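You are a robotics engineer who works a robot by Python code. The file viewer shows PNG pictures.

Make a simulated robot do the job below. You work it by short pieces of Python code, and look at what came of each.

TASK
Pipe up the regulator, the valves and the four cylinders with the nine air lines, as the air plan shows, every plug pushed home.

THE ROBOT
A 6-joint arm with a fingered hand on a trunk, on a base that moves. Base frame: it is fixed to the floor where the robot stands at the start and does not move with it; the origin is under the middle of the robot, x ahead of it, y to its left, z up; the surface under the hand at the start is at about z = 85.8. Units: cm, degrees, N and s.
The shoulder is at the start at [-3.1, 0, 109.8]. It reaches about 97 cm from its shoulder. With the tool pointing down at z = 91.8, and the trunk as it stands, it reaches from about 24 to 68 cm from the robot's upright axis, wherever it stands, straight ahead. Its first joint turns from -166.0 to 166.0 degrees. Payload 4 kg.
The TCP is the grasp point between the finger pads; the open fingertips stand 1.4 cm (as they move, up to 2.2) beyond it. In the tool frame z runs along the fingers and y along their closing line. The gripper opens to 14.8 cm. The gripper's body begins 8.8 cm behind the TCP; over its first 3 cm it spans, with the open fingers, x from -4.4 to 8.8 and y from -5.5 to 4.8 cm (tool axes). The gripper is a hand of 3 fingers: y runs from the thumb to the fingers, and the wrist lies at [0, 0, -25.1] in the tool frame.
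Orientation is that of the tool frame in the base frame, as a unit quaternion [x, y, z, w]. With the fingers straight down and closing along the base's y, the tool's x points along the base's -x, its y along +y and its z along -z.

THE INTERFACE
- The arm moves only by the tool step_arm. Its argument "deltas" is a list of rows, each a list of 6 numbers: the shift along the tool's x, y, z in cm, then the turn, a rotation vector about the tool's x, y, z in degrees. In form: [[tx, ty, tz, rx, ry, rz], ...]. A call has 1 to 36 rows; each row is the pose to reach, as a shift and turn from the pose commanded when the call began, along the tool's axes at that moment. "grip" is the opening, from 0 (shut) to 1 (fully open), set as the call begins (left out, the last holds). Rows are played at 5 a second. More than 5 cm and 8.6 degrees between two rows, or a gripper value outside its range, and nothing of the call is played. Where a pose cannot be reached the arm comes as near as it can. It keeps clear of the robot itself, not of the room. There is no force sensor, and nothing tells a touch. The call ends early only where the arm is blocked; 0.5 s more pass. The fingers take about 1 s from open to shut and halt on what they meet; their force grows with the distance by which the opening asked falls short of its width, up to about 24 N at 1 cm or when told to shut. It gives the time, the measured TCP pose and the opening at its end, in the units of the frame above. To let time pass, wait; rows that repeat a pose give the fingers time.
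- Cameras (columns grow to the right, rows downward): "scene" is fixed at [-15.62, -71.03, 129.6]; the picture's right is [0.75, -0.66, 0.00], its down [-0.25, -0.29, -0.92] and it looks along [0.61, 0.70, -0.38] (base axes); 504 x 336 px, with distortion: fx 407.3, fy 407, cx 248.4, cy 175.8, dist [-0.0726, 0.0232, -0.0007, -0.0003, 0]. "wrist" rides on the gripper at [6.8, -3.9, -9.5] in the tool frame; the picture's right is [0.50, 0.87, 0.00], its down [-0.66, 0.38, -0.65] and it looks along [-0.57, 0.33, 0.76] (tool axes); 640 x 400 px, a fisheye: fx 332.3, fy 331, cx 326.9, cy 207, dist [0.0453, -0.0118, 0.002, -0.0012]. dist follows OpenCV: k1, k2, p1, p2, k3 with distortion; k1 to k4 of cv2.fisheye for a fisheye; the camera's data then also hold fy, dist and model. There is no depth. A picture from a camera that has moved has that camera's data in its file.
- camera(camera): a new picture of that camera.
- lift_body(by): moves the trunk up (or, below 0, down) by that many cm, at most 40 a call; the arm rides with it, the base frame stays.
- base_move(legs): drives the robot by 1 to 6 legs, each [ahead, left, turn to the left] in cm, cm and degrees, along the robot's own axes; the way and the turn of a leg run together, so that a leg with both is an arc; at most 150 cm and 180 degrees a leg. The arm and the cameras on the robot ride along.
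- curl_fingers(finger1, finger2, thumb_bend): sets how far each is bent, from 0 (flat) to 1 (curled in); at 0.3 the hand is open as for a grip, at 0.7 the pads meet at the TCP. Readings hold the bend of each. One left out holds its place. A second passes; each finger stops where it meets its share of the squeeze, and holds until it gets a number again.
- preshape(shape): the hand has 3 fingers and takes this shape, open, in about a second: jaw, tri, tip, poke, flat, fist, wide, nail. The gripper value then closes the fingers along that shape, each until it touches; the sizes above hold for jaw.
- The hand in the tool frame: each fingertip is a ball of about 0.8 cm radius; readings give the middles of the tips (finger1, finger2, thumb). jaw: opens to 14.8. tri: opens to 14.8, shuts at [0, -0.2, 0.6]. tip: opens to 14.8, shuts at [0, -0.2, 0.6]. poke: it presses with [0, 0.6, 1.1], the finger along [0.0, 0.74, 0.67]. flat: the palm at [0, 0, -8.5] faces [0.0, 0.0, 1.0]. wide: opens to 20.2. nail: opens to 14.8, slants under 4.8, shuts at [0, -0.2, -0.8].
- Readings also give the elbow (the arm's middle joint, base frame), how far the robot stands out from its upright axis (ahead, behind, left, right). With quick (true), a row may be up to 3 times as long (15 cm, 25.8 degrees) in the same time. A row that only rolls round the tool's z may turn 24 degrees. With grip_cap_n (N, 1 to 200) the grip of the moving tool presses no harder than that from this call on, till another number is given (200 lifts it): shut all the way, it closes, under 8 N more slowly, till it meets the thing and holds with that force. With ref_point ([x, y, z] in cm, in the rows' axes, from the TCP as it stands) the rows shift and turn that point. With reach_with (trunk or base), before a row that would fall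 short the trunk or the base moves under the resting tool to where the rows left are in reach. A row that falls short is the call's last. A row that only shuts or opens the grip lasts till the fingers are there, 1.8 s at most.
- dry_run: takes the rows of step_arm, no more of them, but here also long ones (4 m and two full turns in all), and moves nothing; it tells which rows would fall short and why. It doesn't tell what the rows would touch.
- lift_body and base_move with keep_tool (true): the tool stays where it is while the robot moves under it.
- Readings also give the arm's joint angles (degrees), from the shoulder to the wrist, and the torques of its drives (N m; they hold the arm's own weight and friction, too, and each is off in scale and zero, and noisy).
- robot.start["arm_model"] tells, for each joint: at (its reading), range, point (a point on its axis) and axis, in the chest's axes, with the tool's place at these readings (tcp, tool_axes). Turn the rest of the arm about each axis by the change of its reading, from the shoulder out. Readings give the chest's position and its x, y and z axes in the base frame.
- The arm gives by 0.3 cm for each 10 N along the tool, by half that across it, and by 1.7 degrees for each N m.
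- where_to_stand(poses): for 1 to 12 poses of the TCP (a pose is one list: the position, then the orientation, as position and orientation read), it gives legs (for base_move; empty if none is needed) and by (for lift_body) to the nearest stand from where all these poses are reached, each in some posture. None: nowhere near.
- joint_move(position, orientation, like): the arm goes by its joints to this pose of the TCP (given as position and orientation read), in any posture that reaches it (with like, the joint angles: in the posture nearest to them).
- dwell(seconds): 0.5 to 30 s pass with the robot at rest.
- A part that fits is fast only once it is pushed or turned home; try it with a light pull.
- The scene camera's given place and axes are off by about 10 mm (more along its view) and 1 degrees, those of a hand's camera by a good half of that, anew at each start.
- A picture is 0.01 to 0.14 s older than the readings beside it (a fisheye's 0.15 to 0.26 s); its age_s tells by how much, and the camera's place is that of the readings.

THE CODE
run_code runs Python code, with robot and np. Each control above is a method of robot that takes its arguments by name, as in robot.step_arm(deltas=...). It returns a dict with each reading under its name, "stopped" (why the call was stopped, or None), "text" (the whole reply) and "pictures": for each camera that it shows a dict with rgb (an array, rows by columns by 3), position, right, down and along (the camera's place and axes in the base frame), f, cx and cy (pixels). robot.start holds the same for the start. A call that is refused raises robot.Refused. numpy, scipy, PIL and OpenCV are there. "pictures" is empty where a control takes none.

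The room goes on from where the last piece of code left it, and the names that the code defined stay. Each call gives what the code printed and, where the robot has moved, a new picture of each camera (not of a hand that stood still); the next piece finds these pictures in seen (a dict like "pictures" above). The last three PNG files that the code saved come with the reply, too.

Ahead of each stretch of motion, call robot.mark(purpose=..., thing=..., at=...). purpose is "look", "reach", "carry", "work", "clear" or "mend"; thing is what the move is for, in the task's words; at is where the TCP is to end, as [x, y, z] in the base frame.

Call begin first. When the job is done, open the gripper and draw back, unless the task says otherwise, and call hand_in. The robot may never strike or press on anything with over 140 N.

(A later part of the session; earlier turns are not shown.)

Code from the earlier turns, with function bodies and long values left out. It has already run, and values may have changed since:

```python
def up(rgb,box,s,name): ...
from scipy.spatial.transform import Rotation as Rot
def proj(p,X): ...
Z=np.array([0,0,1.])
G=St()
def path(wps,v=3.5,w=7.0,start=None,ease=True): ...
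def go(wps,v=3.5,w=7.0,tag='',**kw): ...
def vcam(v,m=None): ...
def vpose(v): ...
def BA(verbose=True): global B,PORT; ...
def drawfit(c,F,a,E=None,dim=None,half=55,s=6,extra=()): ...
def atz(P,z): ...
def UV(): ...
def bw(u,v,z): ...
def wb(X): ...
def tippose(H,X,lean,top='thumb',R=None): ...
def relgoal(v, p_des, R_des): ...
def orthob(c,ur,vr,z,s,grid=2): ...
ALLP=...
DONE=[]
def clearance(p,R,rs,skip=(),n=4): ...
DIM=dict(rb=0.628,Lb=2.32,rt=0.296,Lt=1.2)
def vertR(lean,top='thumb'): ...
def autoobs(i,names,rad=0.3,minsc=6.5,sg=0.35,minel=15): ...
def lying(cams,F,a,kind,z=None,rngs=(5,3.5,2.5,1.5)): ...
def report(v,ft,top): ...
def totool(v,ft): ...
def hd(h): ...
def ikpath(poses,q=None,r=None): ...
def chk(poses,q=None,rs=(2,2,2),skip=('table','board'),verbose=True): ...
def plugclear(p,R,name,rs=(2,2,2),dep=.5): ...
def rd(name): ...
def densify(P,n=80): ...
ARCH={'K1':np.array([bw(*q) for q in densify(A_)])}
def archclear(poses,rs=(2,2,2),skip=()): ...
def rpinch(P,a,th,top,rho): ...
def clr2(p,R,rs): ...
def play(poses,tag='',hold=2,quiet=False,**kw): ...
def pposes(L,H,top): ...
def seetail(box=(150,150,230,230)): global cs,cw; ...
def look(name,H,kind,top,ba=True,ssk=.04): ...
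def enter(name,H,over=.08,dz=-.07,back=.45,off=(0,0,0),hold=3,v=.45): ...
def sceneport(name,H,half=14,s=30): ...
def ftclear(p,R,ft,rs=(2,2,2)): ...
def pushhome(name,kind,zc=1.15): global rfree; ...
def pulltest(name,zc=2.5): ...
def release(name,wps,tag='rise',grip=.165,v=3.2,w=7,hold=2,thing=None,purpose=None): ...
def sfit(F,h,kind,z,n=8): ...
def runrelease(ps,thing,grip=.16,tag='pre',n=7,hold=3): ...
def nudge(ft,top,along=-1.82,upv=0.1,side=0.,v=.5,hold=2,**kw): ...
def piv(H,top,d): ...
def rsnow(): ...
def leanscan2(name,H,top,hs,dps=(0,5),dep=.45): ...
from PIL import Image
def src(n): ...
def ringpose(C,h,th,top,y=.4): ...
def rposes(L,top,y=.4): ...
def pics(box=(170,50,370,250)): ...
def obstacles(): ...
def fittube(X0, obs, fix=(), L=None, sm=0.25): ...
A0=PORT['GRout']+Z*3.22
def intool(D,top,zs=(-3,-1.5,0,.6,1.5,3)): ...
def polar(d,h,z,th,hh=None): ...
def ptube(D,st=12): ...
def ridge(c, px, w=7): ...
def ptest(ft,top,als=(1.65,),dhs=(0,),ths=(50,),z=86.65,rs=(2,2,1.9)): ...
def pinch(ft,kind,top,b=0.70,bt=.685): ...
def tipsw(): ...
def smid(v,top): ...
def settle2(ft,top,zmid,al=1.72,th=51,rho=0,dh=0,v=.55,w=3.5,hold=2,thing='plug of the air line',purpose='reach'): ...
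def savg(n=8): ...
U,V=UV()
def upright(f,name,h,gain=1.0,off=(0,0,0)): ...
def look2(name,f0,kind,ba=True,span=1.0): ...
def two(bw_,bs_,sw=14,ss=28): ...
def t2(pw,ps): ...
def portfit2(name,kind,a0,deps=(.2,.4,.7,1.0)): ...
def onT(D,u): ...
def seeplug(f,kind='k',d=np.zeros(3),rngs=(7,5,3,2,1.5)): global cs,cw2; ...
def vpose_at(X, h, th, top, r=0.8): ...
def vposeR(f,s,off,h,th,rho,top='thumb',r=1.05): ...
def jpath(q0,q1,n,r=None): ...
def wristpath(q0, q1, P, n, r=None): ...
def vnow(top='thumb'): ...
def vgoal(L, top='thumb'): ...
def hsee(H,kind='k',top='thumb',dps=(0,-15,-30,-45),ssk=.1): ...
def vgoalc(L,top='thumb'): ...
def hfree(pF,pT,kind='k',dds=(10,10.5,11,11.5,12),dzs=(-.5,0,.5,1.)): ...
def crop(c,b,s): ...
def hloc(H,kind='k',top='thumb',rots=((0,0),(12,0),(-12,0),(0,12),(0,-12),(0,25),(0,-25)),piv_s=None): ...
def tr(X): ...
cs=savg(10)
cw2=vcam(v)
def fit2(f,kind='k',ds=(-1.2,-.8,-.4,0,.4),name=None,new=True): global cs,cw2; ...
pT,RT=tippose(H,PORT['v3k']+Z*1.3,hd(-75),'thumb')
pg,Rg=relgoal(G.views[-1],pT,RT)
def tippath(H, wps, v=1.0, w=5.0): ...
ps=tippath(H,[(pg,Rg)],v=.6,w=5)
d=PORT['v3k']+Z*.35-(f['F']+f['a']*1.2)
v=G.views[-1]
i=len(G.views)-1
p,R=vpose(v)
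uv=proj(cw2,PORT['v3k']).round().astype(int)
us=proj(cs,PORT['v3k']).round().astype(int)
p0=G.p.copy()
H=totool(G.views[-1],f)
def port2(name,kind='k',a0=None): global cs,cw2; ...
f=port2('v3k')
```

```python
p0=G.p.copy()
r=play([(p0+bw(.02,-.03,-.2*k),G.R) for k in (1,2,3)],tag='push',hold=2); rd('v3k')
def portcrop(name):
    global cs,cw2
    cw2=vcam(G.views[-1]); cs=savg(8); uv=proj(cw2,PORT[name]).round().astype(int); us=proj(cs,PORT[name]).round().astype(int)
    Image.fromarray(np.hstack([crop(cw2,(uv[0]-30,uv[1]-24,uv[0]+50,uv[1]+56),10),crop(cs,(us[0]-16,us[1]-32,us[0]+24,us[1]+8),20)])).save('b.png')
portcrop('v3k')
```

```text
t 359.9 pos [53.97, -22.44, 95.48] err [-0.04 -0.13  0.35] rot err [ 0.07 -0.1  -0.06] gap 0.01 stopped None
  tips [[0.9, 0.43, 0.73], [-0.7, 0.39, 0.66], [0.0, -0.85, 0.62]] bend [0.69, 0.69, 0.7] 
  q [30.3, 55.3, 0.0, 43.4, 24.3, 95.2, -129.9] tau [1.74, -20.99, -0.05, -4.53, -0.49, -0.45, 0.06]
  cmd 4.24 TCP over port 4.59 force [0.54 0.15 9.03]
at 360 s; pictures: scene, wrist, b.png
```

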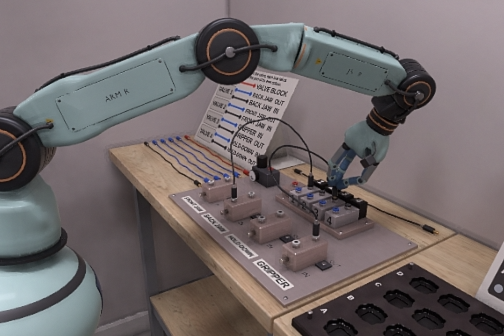

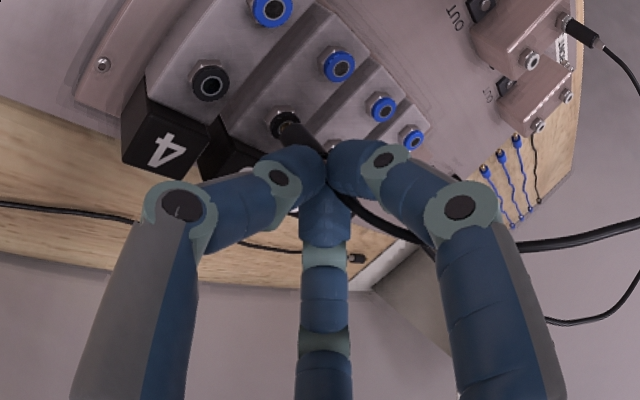

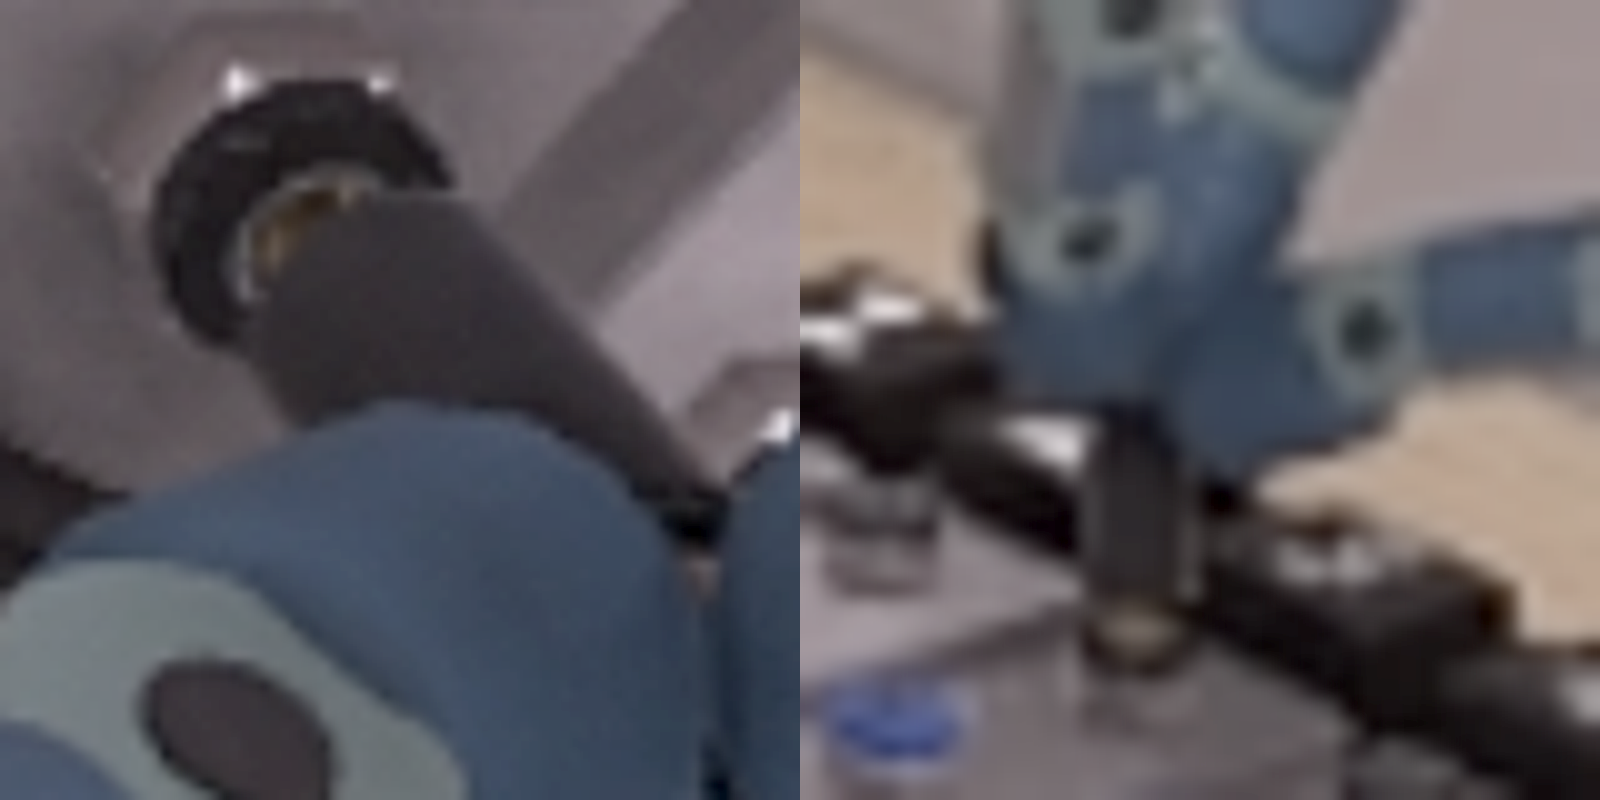

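```python
v=G.views[-3] if False else None
vf=[x for x in G.views if x['tag']=='mouth'][-1]; pf,Rf=vpose(vf); off=vf['cp']-pf; dR=Rf.inv()*vf['cR']
p1=atz(G.p,G.r['position'][2]+.15); R1=G.R
tgt=(PORT['v3k']+Z*(3.45-.7)+off,vertR(hd(-70),'thumb')*dR)
ps=[(p1,R1)]*2+path([tgt],v=1.2,w=6.5,start=(p1,R1))
for p,R in ps: print(np.round(wb(p-off-PORT['v3k']),2),plugclear(p-off,R,'v3k',(2.05,2.05,2.05),.7),clearance(p-off,R,(2.05,)*3,skip=('c_v3k',),n=1))
print(clearance(PORT['v3k']+Z*1.95,vertR(hd(-70),'thumb'),(1.43,)*3,skip=('c_v3k',),n=2))
robot.mark(purpose='reach',thing='body of the black plug in valve 3 black',at=tgt[0].tolist())
r=play(ps,tag='chuck',grip=.17,hold=2); tipsw()
i=len(G.views)-1; t=autoobs(i,[k for k in ALLP if k not in DONE+['v3k']],.25,minel=12); BA(False); print(wb(vpose(G.views[-1])[0]-PORT['v3k'])); portcrop('v3k'); pics((200,50,400,250))
```

```text
[ 0.12 -0.52  4.68] (0.61, 'th.2') [(2.55, 'th.2', 'c_v4k')]
[ 0.12 -0.52  4.68] (0.61, 'th.2') [(2.55, 'th.2', 'c_v4k')]
[ 0.11 -0.46  4.47] (0.6, 'th.2') [(2.48, 'th.2', 'c_v4k')]
[ 0.08 -0.36  4.08] (0.61, 'th.2') [(2.28, 'th.2', 'sol3')]
[ 0.06 -0.25  3.7 ] (0.56, 'f2.2') [(2.07, 'th.2', 'sol3')]
[ 0.04 -0.15  3.31] (0.51, 'f2.2') [(1.87, 'th.2', 'sol3')]
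[ 0.01 -0.05  2.92] (0.55, 'f2.2') [(1.55, 'f2.2', 'sol3')]
[0.   0.   2.75] (0.57, 'th.2') [(1.35, 'f2.2', 'sol3')]
[(0.75, 'f2.2', 'sol3'), (1.18, 'f1.2', 'c_v3b')]
t 362.0 pos [53.95, -21.8, 93.5] err [-0.02 -0.02 -0.2 ] rot err [ 0.29  0.19 -0.07] gap 2.59 stopped None
  tips [[1.79, 0.96, 0.63], [-1.81, 1.1, 0.58], [-0.02, -2.12, 0.62]] bend [0.63, 0.63, 0.63] 
  q [21.7, 37.8, 0.0, 74.7, 4.1, 59.7, -124.0] tau [1.3, -23.14, -0.3, -6.99, -0.16, 0.04, 0.04]
tips [[54.84, -12.2, 92.97], [58.18, -10.84, 93.01], [57.6, -14.48, 92.96]]
[-0.07  0.07  2.7 ]
at 362 s; pictures: scene, wrist, b.png, w.png, s.png
```

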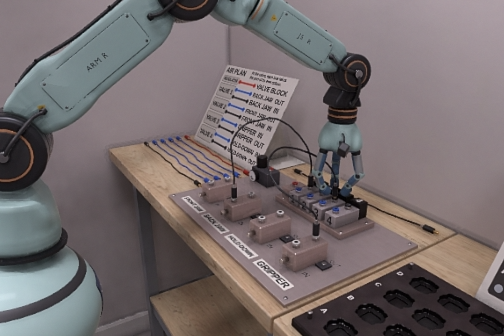

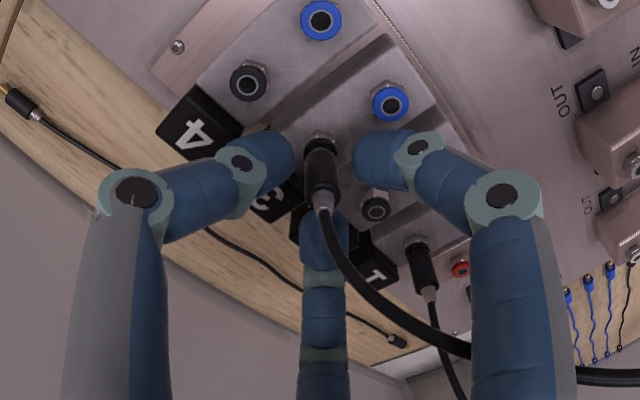

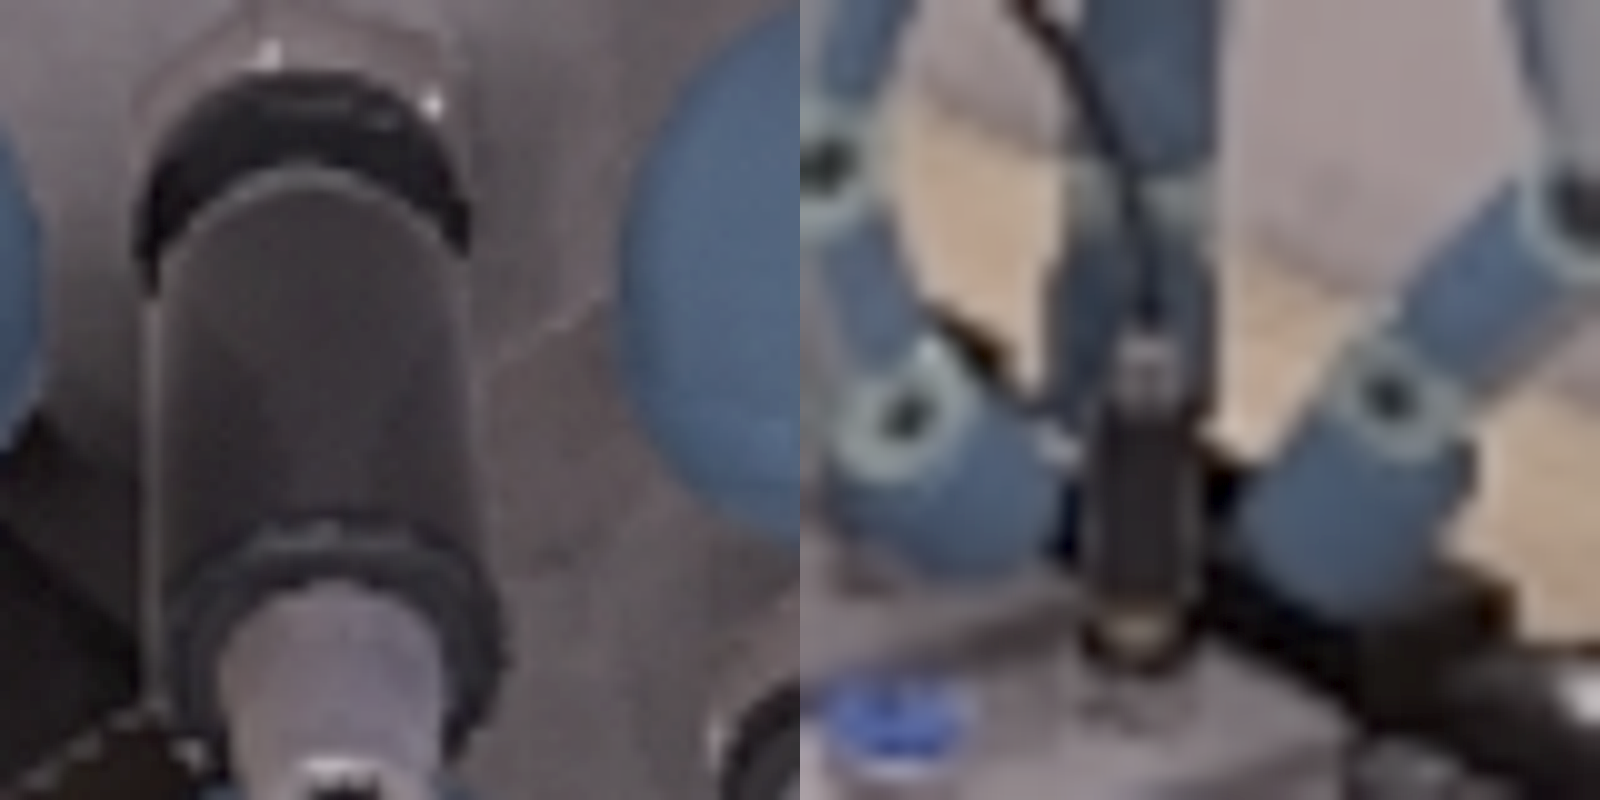

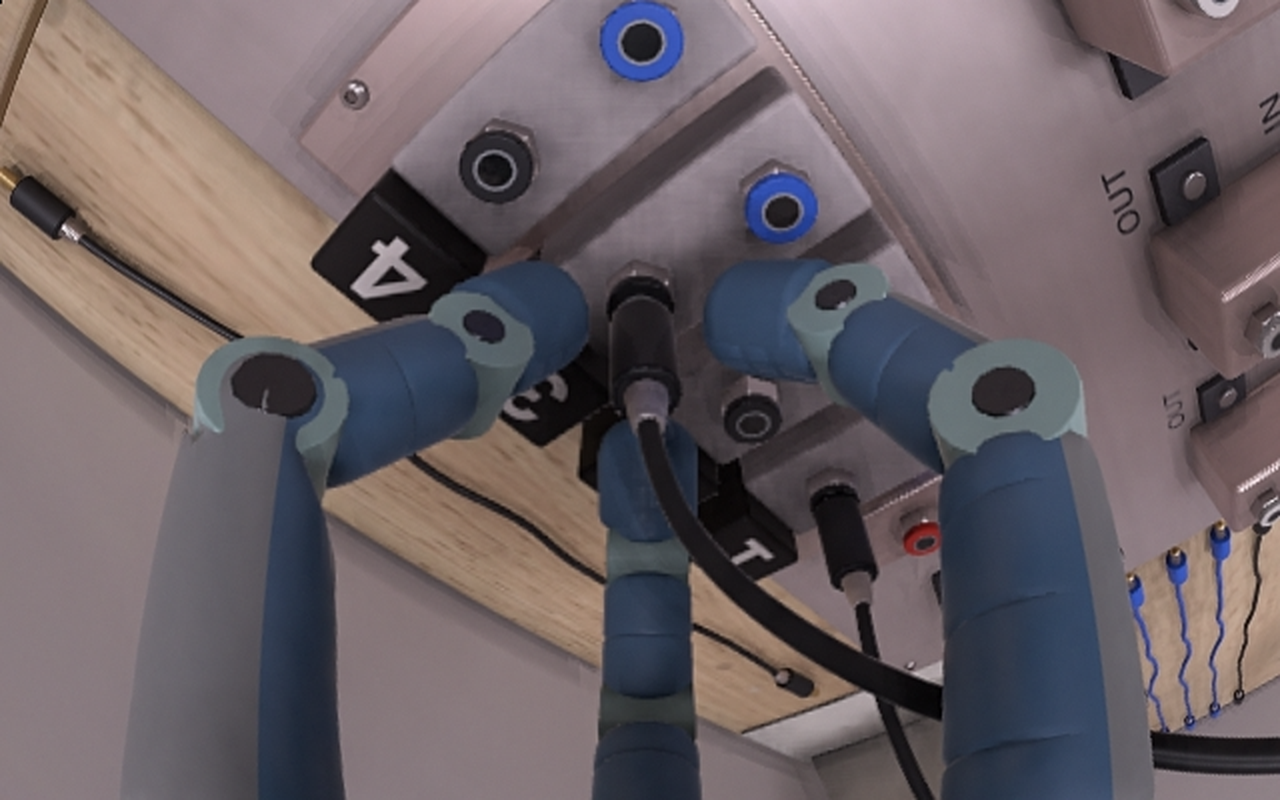

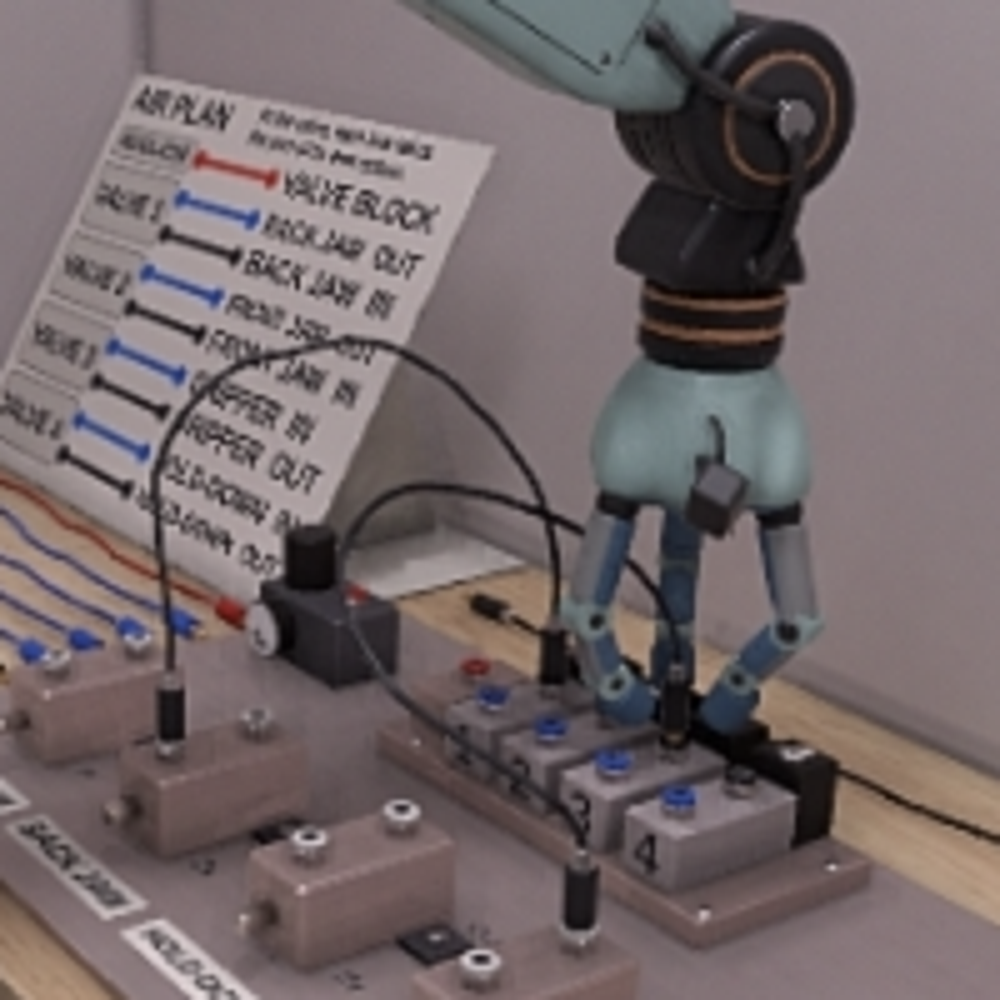

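```python
pushhome('v3k','k',1.1); portcrop('v3k'); Image.open('b.png').save('a.png'); pulltest('v3k')
```

```text
t 365.0 pos [54.05, -21.87, 92.81] err [ 0.02 -0.01  0.82] rot err [ 0.09 -0.17 -0.07] gap 0.86 stopped None
  tips [[0.99, 0.73, 0.46], [-0.9, 0.69, 0.54], [-0.01, -0.99, 0.54]] bend [0.69, 0.69, 0.68] 
  q [21.7, 38.5, 0.0, 74.8, 4.1, 58.6, -124.1] tau [0.18, -11.69, -0.03, -0.5, 0.12, 0.21, 0.04]
  cmd 1.10 TCP over port 1.92 force [ 0.46 -1.36 19.04]
  cmd 2.50 TCP over port 2.13 force [-0.79 -0.4  -9.1 ]
at 366 s; pictures: scene, wrist, a.png, b.png
```

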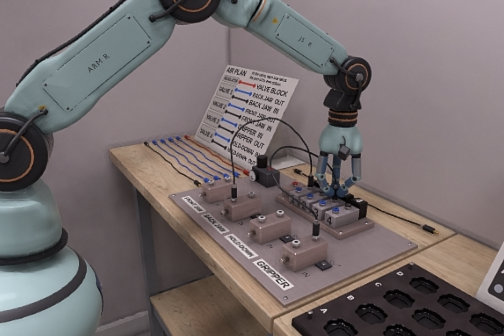

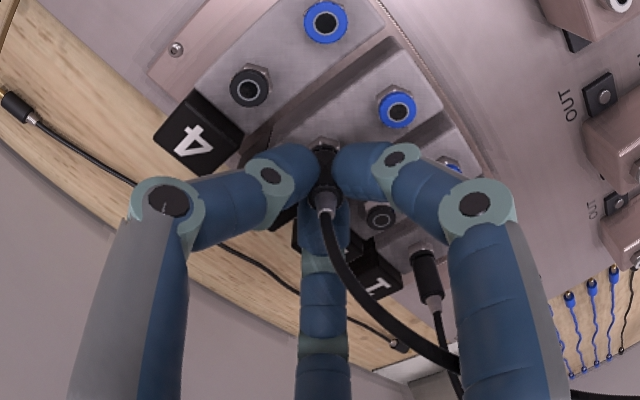

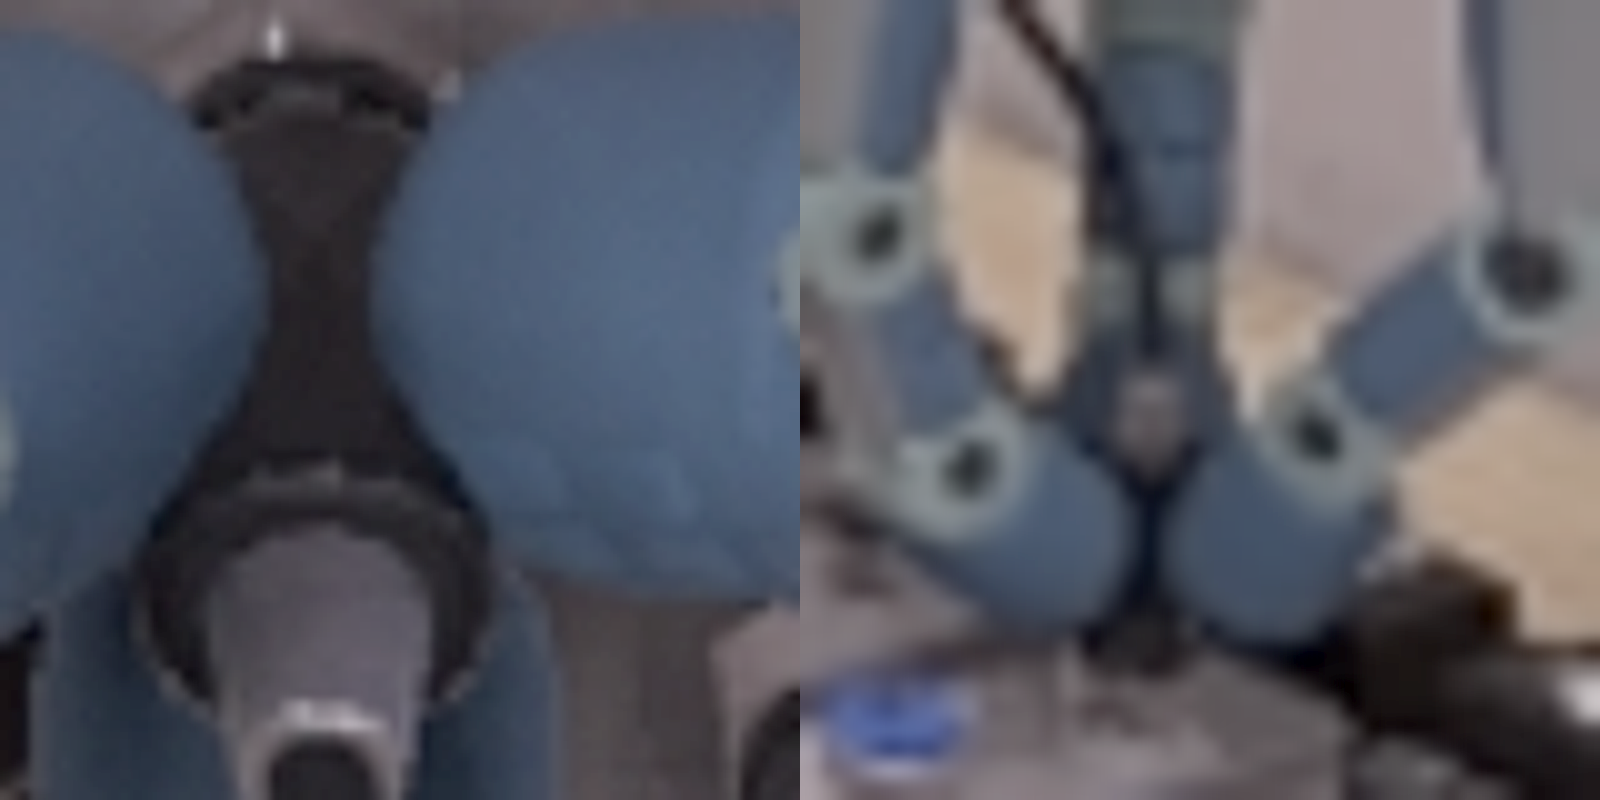

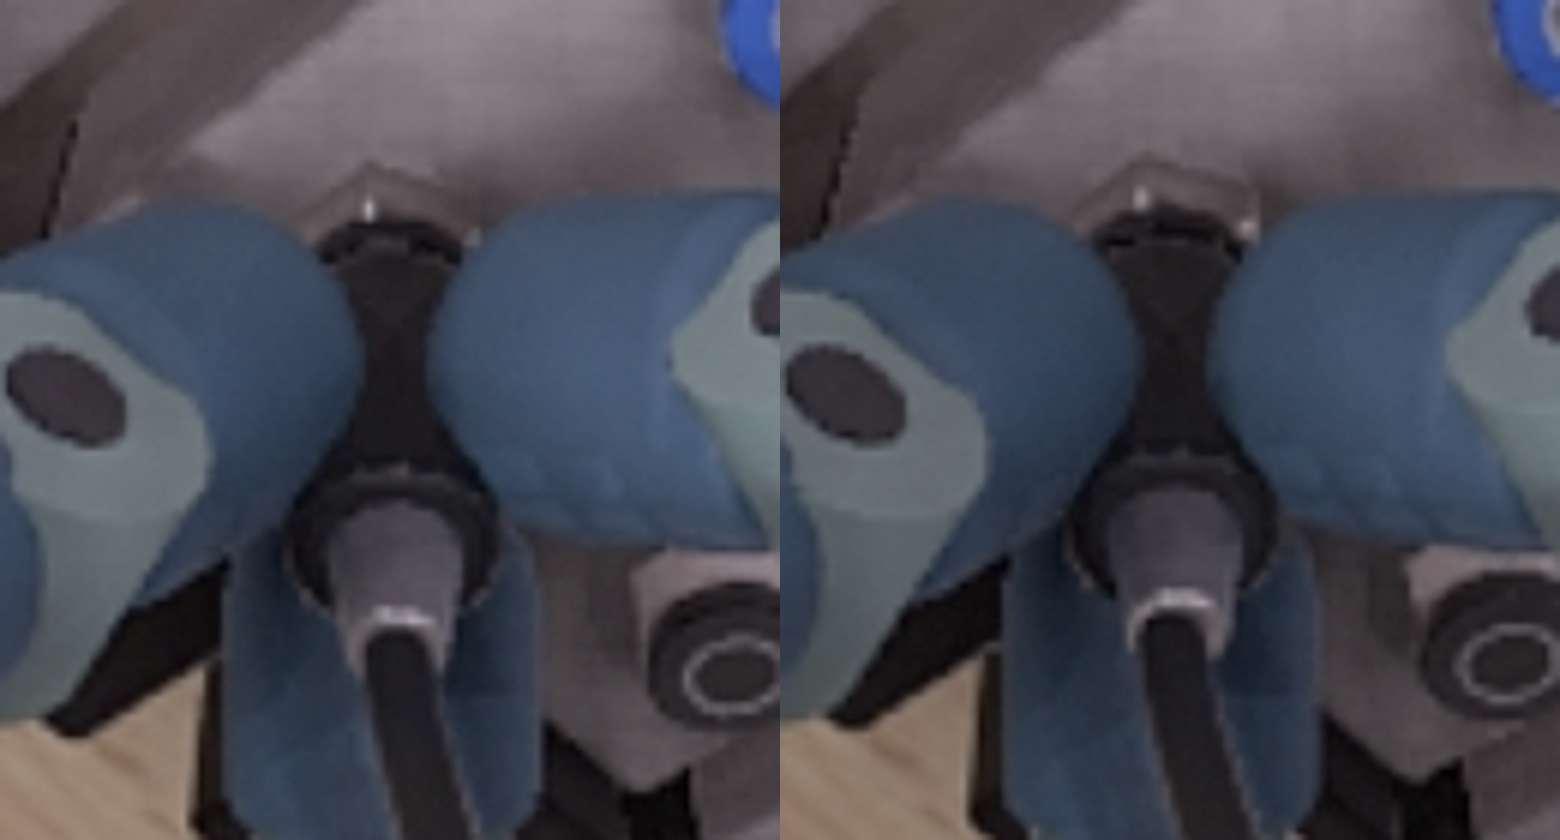

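```python
DONE.append('v3k'); p1=atz(G.p,G.r['position'][2]+.12); R1=G.R
wps=[(p1+Z*3.2+bw(.1,-.2,0),vertR(hd(-62))),(p1+Z*7+bw(2.5,-4.5,0),vertR(hd(-55)))]
robot.mark(purpose='clear',thing='air line at valve 3 black',at=wps[-1][0].tolist())
ps=[(p1,R1)]*2+path(wps,v=1.8,w=7,start=(p1,R1))
r=play(ps,tag='rise',grip=.17,hold=2)
i=len(G.views)-1; t=autoobs(i,[k for k in ALLP if k not in DONE],.25,minel=12); BA(False); pics((190,50,390,250)); cw2=vcam(G.views[-1]); cs=savg(8)
Image.fromarray(orthob(cw2,(58,80),(-36,22),85.4,24,grid=2)).save('a.png')
```

```text
t 368.7 pos [55.81, -26.72, 100.08] err [ 0.06 -0.   -0.06] rot err [ 0.22  0.05 -0.15] gap 2.54 stopped None
  tips [[1.82, 1.03, 0.6], [-1.75, 1.12, 0.62], [-0.07, -2.14, 0.63]] bend [0.63, 0.63, 0.63] 
  q [25.7, 40.5, 0.0, 58.8, 4.3, 72.8, -142.1] tau [1.91, -24.99, -0.05, -7.1, -0.1, -0.08, 0.03]
at 369 s; pictures: scene, wrist, w.png, s.png, a.png
```

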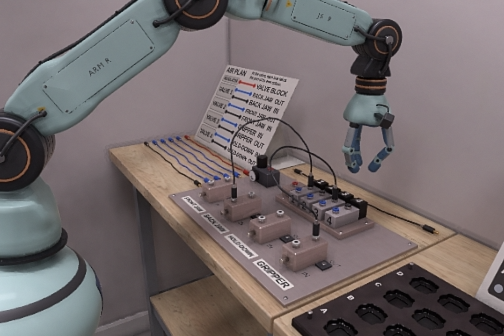

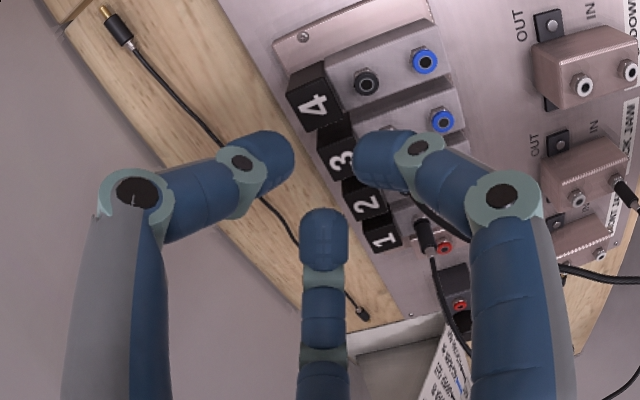

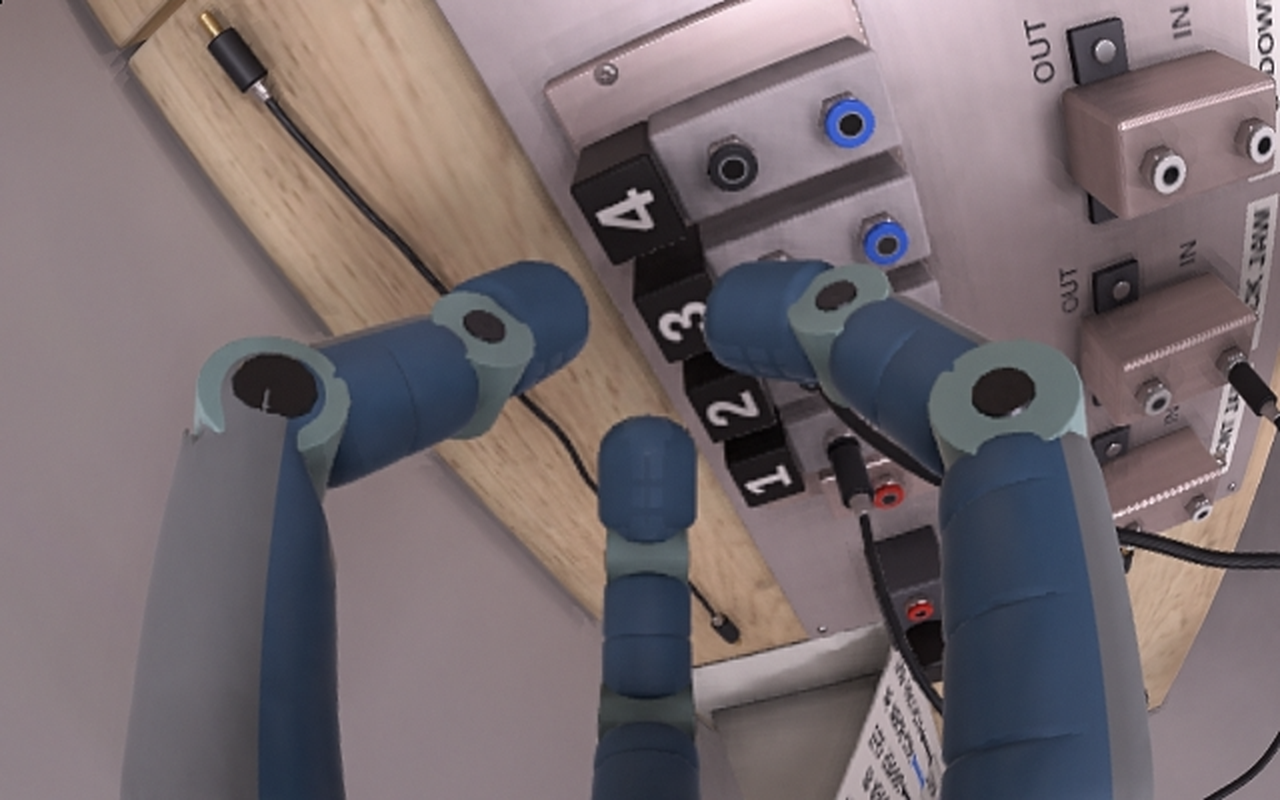

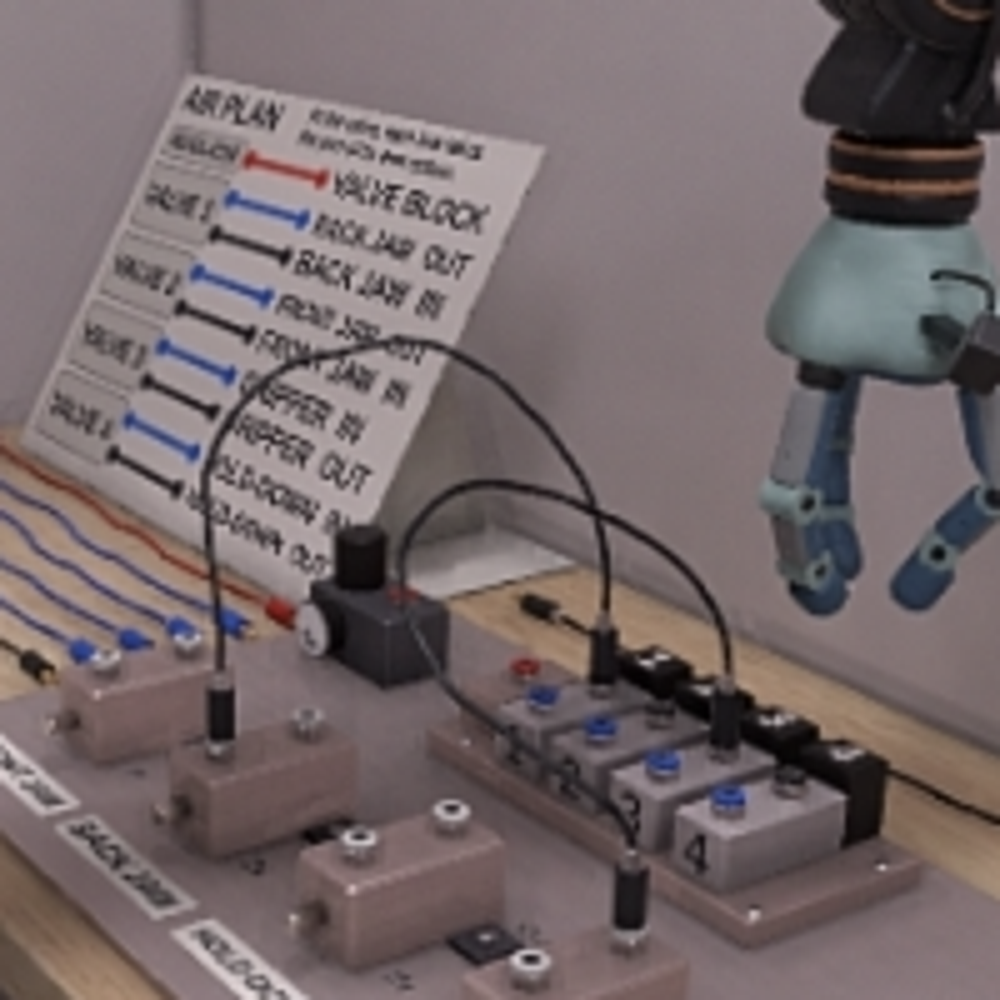

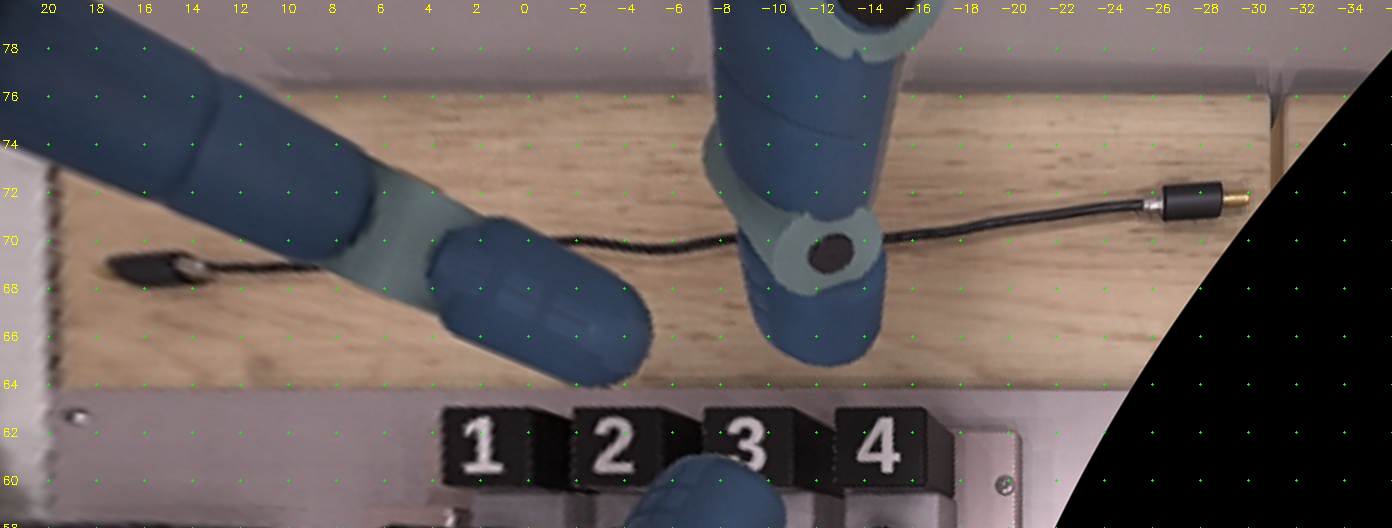

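```python
sp_=np.array([(631,845),(622,815),(595,783),(555,757),(505,733),(465,708),(432,665),(409,618),(402,575),(410,532),(440,498),(490,484),(550,492),(610,516),(670,553),(708,600),(726,650),(728,675)])/5+[190,50]-.4
wp_=ridge(cw2,np.array([(850,425),(880,450),(910,470),(935,483)])/2,5); wp_=np.vstack([wp_,ridge(cw2,np.array([(1130,538),(1170,548),(1220,557),(1270,561)])/2,5)])
B0=PORT['v3k']+Z*3.22
X0=[A0,bw(41.5,-20.5,96.5),bw(39,-16,97),bw(38,-11,99),bw(40,-7,101),bw(44,-6,102),bw(49,-7,101.5),bw(53.5,-9.5,100),bw(56.3,-12,97.5),B0]
D3=fittube(X0,[(cs,sp_),(cw2,wp_)],fix=[(0,A0),(9,B0)],L=38.9); ptube(D3,14); ARCH['K3']=D3
print('K1'); ptube(densify(ARCH['K1'][::len(ARCH['K1'])//12],200) if len(ARCH['K1'])!=200 else ARCH['K1'],20)
ZT=85.68
fR=lying([cw2,cs],bw(71.6,-28.6,ZT),hd(-86),'k',ZT); print('right',wb(fR['F']),wb(fR['a']),fR['n'],fR['rms'])
fL=lying([cw2,cs],bw(68.5,16.2,ZT),hd(92),'k',ZT); print('left',wb(fL['F']),wb(fL['a']),fL['n'],fL['rms'])
Image.fromarray(np.hstack([drawfit(cw2,fR['F'],fR['a'],fR['E'][0],None,35,7),drawfit(cw2,fL['F'],fL['a'],fL['E'][0],None,15,16)[:490,:490].repeat(1,0) if False else drawfit(cs,fL['F'],fL['a'],fL['E'][1],None,35,7)])).save('a.png')
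up(cs['rgb'],(360,150,504,300),8,'b.png')
```

```text
rms 0.50 length 40.2
0.0 [ 42.6  -22.73  94.  ] hd 67 el 39
2.9 [ 42.95 -20.27  95.49] hd 97 el 19
5.7 [ 42.37 -17.65  96.03] hd 106 el 6
8.5 [ 41.73 -14.95  96.3 ] hd 97 el 7
11.3 [ 41.73 -12.24  96.86] hd 84 el 17
14.1 [42.09 -9.66 97.88] hd 81 el 27
16.8 [42.75 -7.4  99.33] hd 60 el 36
19.9 [ 44.54  -5.72 101.13] hd 24 el 36
22.6 [ 46.59  -5.92 102.66] hd -48 el 24
25.5 [ 47.98  -8.37 103.2 ] hd -61 el -1
28.3 [ 49.88 -10.22 102.64] hd -22 el -23
31.2 [ 52.38 -10.8  101.27] hd -10 el -33
34.1 [ 54.57 -11.26  99.52] hd -16 el -45
36.8 [ 56.13 -11.82  97.4 ] hd -27 el -61
39.6 [ 56.87 -12.42  94.76] hd -69 el -78
K1
0.0 [38.   -0.38 94.  ] hd 69 el 80
3.9 [38.3   0.87 97.65] hd 75 el 62
7.8 [ 39.15   2.78 100.93] hd 53 el 53
11.7 [ 41.27   4.24 103.81] hd 17 el 40
15.6 [ 44.56   4.51 105.82] hd -7 el 21
19.5 [ 48.24   3.56 106.58] hd -22 el 1
23.4 [ 51.69   1.84 106.19] hd -31 el -14
27.3 [ 54.56  -0.25 104.64] hd -44 el -36
31.2 [ 56.19  -2.27 101.77] hd -61 el -59
35.1 [56.77 -3.7  98.21] hd -75 el -75
right [ 71.43 -28.72  85.82] [ 0.07 -1.    0.01] [53, 34] 0.6816315611176921
left [68.53 15.8  85.76] [-0.05  1.    0.  ] [34, 14] 0.7554356712944401
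at 369 s; pictures: a.png, b.png
```

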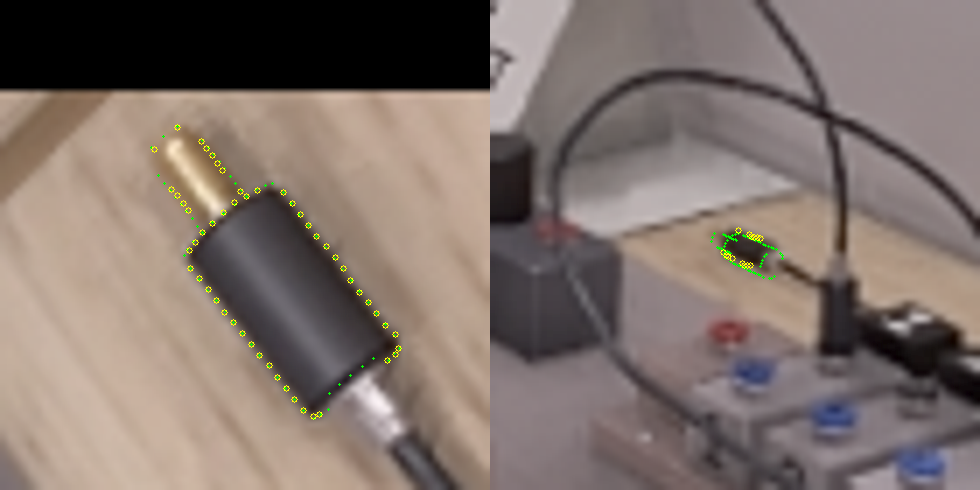

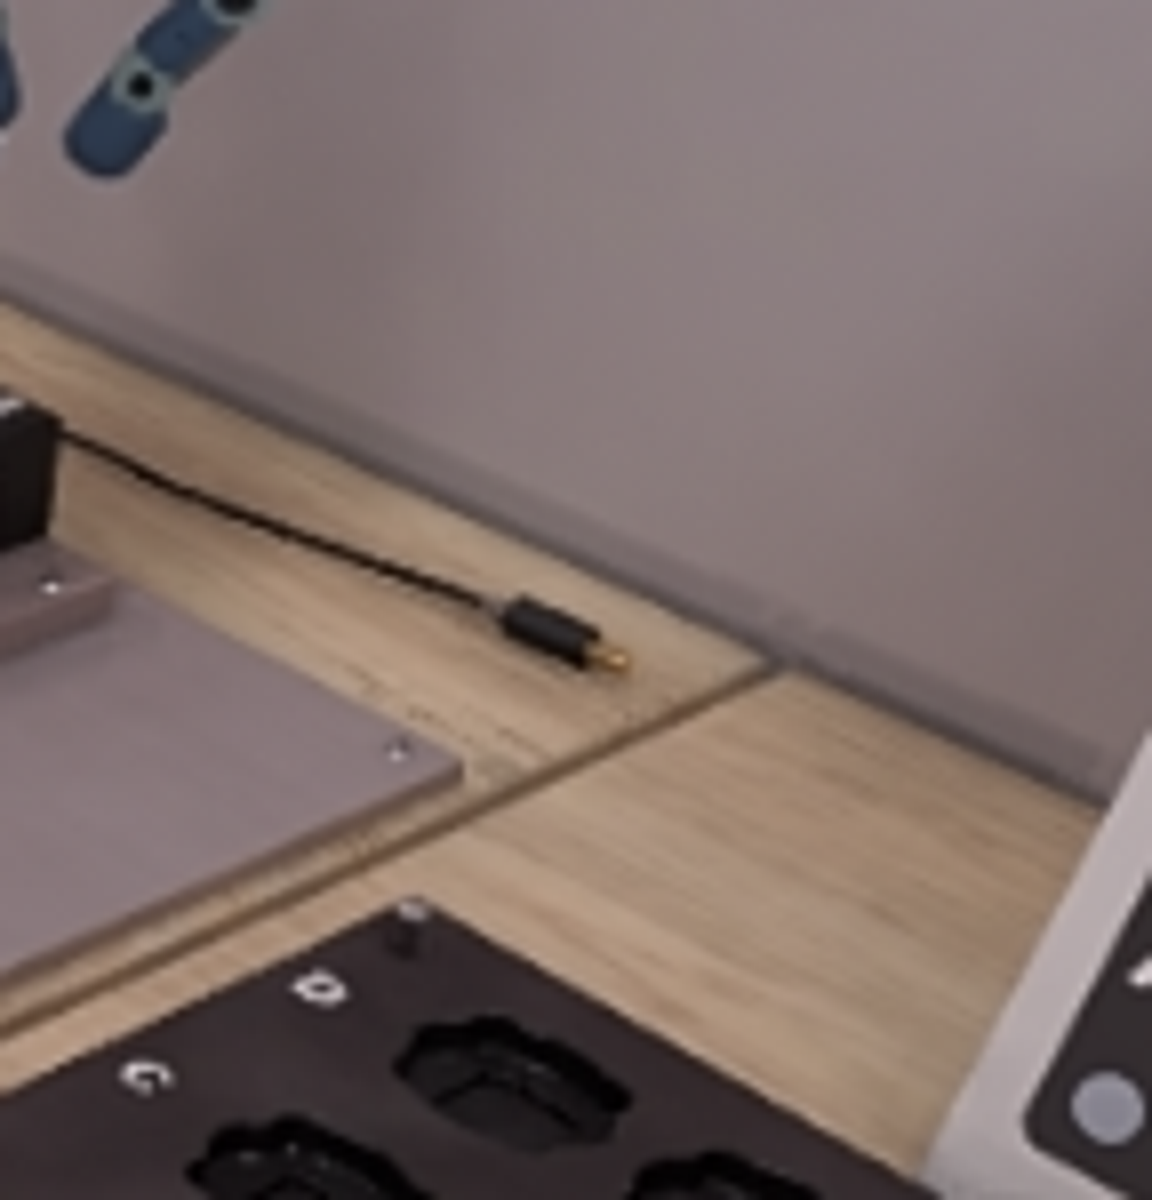

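```python
print(G.r['stands out'],G.r['robot x, y, heading'],G.r['trunk travel left (down, up)'],G.r['chest position'],G.r['elbow'])
print('U',U,'V',V, 'origin in board',wb(np.zeros(3)))
_obs2=obstacles
def obstacles():
    out=[]
    for nm,lo,hi in _obs2():
        if nm=='wall': lo=[76.4,lo[1],lo[2]]
        if nm=='table': hi=[76.3,hi[1],hi[2]]
        out.append((nm,lo,hi))
    return out
def shifted(r,dx,dy=0,dz=0):
    r=dict(r); r['chest position']=list(np.array(r['chest position'])+[dx,dy,dz]); return r
for nm,f,dhs in (('right',fR,(0,6,10)),('left',fL,(0,-6,-10,-14))):
  for top in ('thumb',):
    for dh in dhs:
        a=Rot.from_euler('z',dh,degrees=True).apply(f['a']); p,R=rpinch(atz(f['F']-f['a']*1.75,85.87),a,50,top,0)
        print(nm,top,dh,clearance(p,R,(2,2,1.9),skip=('table',),n=3),archclear([(p,R)]))
        for dx in (0,6,10):
            q0=[30,55,0,40,-80,80,-10] if nm=='right' else [10,55,0,40,80,80,20]
            print('    dx',dx,np.round(ikpath([(p,R)]*3,q=q0,r=shifted(G.r,dx))[-1]))
up(cs['rgb'],(0,130,300,336),4,'b.png')
```

```text
[61.0, 29.3, 33.1, 36.0] [0.38, -0.42, -0.1] [-25.0, 6.7] [-6.0, 0.05, 110.29] [25.26, -11.8, 131.68]
U [ 0.99 -0.17  0.  ] V [0.17 0.99 0.  ] origin in board [0. 0. 0.]
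right thumb 0 [(-0.07, 'f2.0', 'wall'), (2.6, 'f1.0', 'board'), (4.57, 'f1.0', 'base')] [(8.8, 'wrist', 'K1', 0), (9.2, 'palm', 'K3', 0)]
    dx 0 [ 15.  78.   0.  17. -49.  73. -86.   1.]
    dx 6 [ 17.  62.   0.  53. -56.  61. -70.   0.]
    dx 10 [ 18.  55.   0.  67. -61.  55. -62.   0.]
right thumb 6 [(0.46, 'f2.0', 'wall'), (2.23, 'f1.0', 'board'), (4.01, 'palm', 'sol4')] [(7.1, 'wrist', 'K1', 0), (7.9, 'wrist', 'K3', 0)]
    dx 0 [ 16.  74.   0.  28. -52.  65. -84.   0.]
    dx 6 [ 17.  58.   0.  61. -61.  54. -68.   0.]
    dx 10 [ 18.  53.   0.  74. -66.  50. -61.   0.]
right thumb 10 [(0.84, 'f2.0', 'wall'), (2.01, 'f1.0', 'board'), (3.51, 'palm', 'sol4')] [(6.1, 'wrist', 'K1', 0), (6.7, 'wrist', 'K3', 0)]
    dx 0 [ 16.  68.   0.  39. -55.  58. -82.   0.]
    dx 6 [ 17.  56.   0.  65. -64.  49. -67.   0.]
    dx 10 [ 19.  51.   0.  77. -70.  46. -59.   0.]
left thumb 0 [(-1.74, 'cam', 'wall'), (0.88, 'f2.1', 'board'), (3.27, 'th.1', 'sign')] [(7.7, 'wrist', 'K1', 0), (10.3, 'wrist', 'K3', 0)]
    dx 0 [13. 75.  0. 24. 52. 83. 72.  1.]
    dx 6 [14. 60.  0. 56. 55. 74. 57.  0.]
    dx 10 [15. 54.  0. 70. 56. 70. 50.  0.]
left thumb -6 [(-1.2, 'cam', 'wall'), (0.61, 'f2.1', 'board'), (3.27, 'th.1', 'sign')] [(5.8, 'wrist', 'K1', 0), (8.6, 'wrist', 'K3', 0)]
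    dx 0 [13. 70.  0. 35. 54. 76. 71.  0.]
    dx 6 [14. 57.  0. 64. 58. 68. 57.  0.]
    dx 10 [15. 51.  0. 76. 61. 65. 49.  0.]
left thumb -10 [(-0.8, 'cam', 'wall'), (0.46, 'f2.1', 'board'), (3.28, 'th.1', 'sign')] [(4.5, 'wrist', 'K1', 0), (7.6, 'wrist', 'K3', 0)]
    dx 0 [13. 66.  0. 44. 57. 70. 69.  0.]
    dx 6 [14. 55.  0. 68. 61. 64. 56.  0.]
    dx 10 [15. 50.  0. 80. 64. 62. 49.  0.]
left thumb -14 [(-0.37, 'cam', 'wall'), (0.33, 'f2.1', 'board'), (3.3, 'th.1', 'sign')] [(3.2, 'wrist', 'K1', 0), (6.8, 'wrist', 'K3', 0)]
    dx 0 [13. 63.  0. 51. 59. 65. 68.  0.]
    dx 6 [14. 53.  0. 73. 64. 61. 55.  0.]
    dx 10 [15. 48.  0. 84. 67. 59. 48.  0.]
at 369 s; pictures: b.png
```

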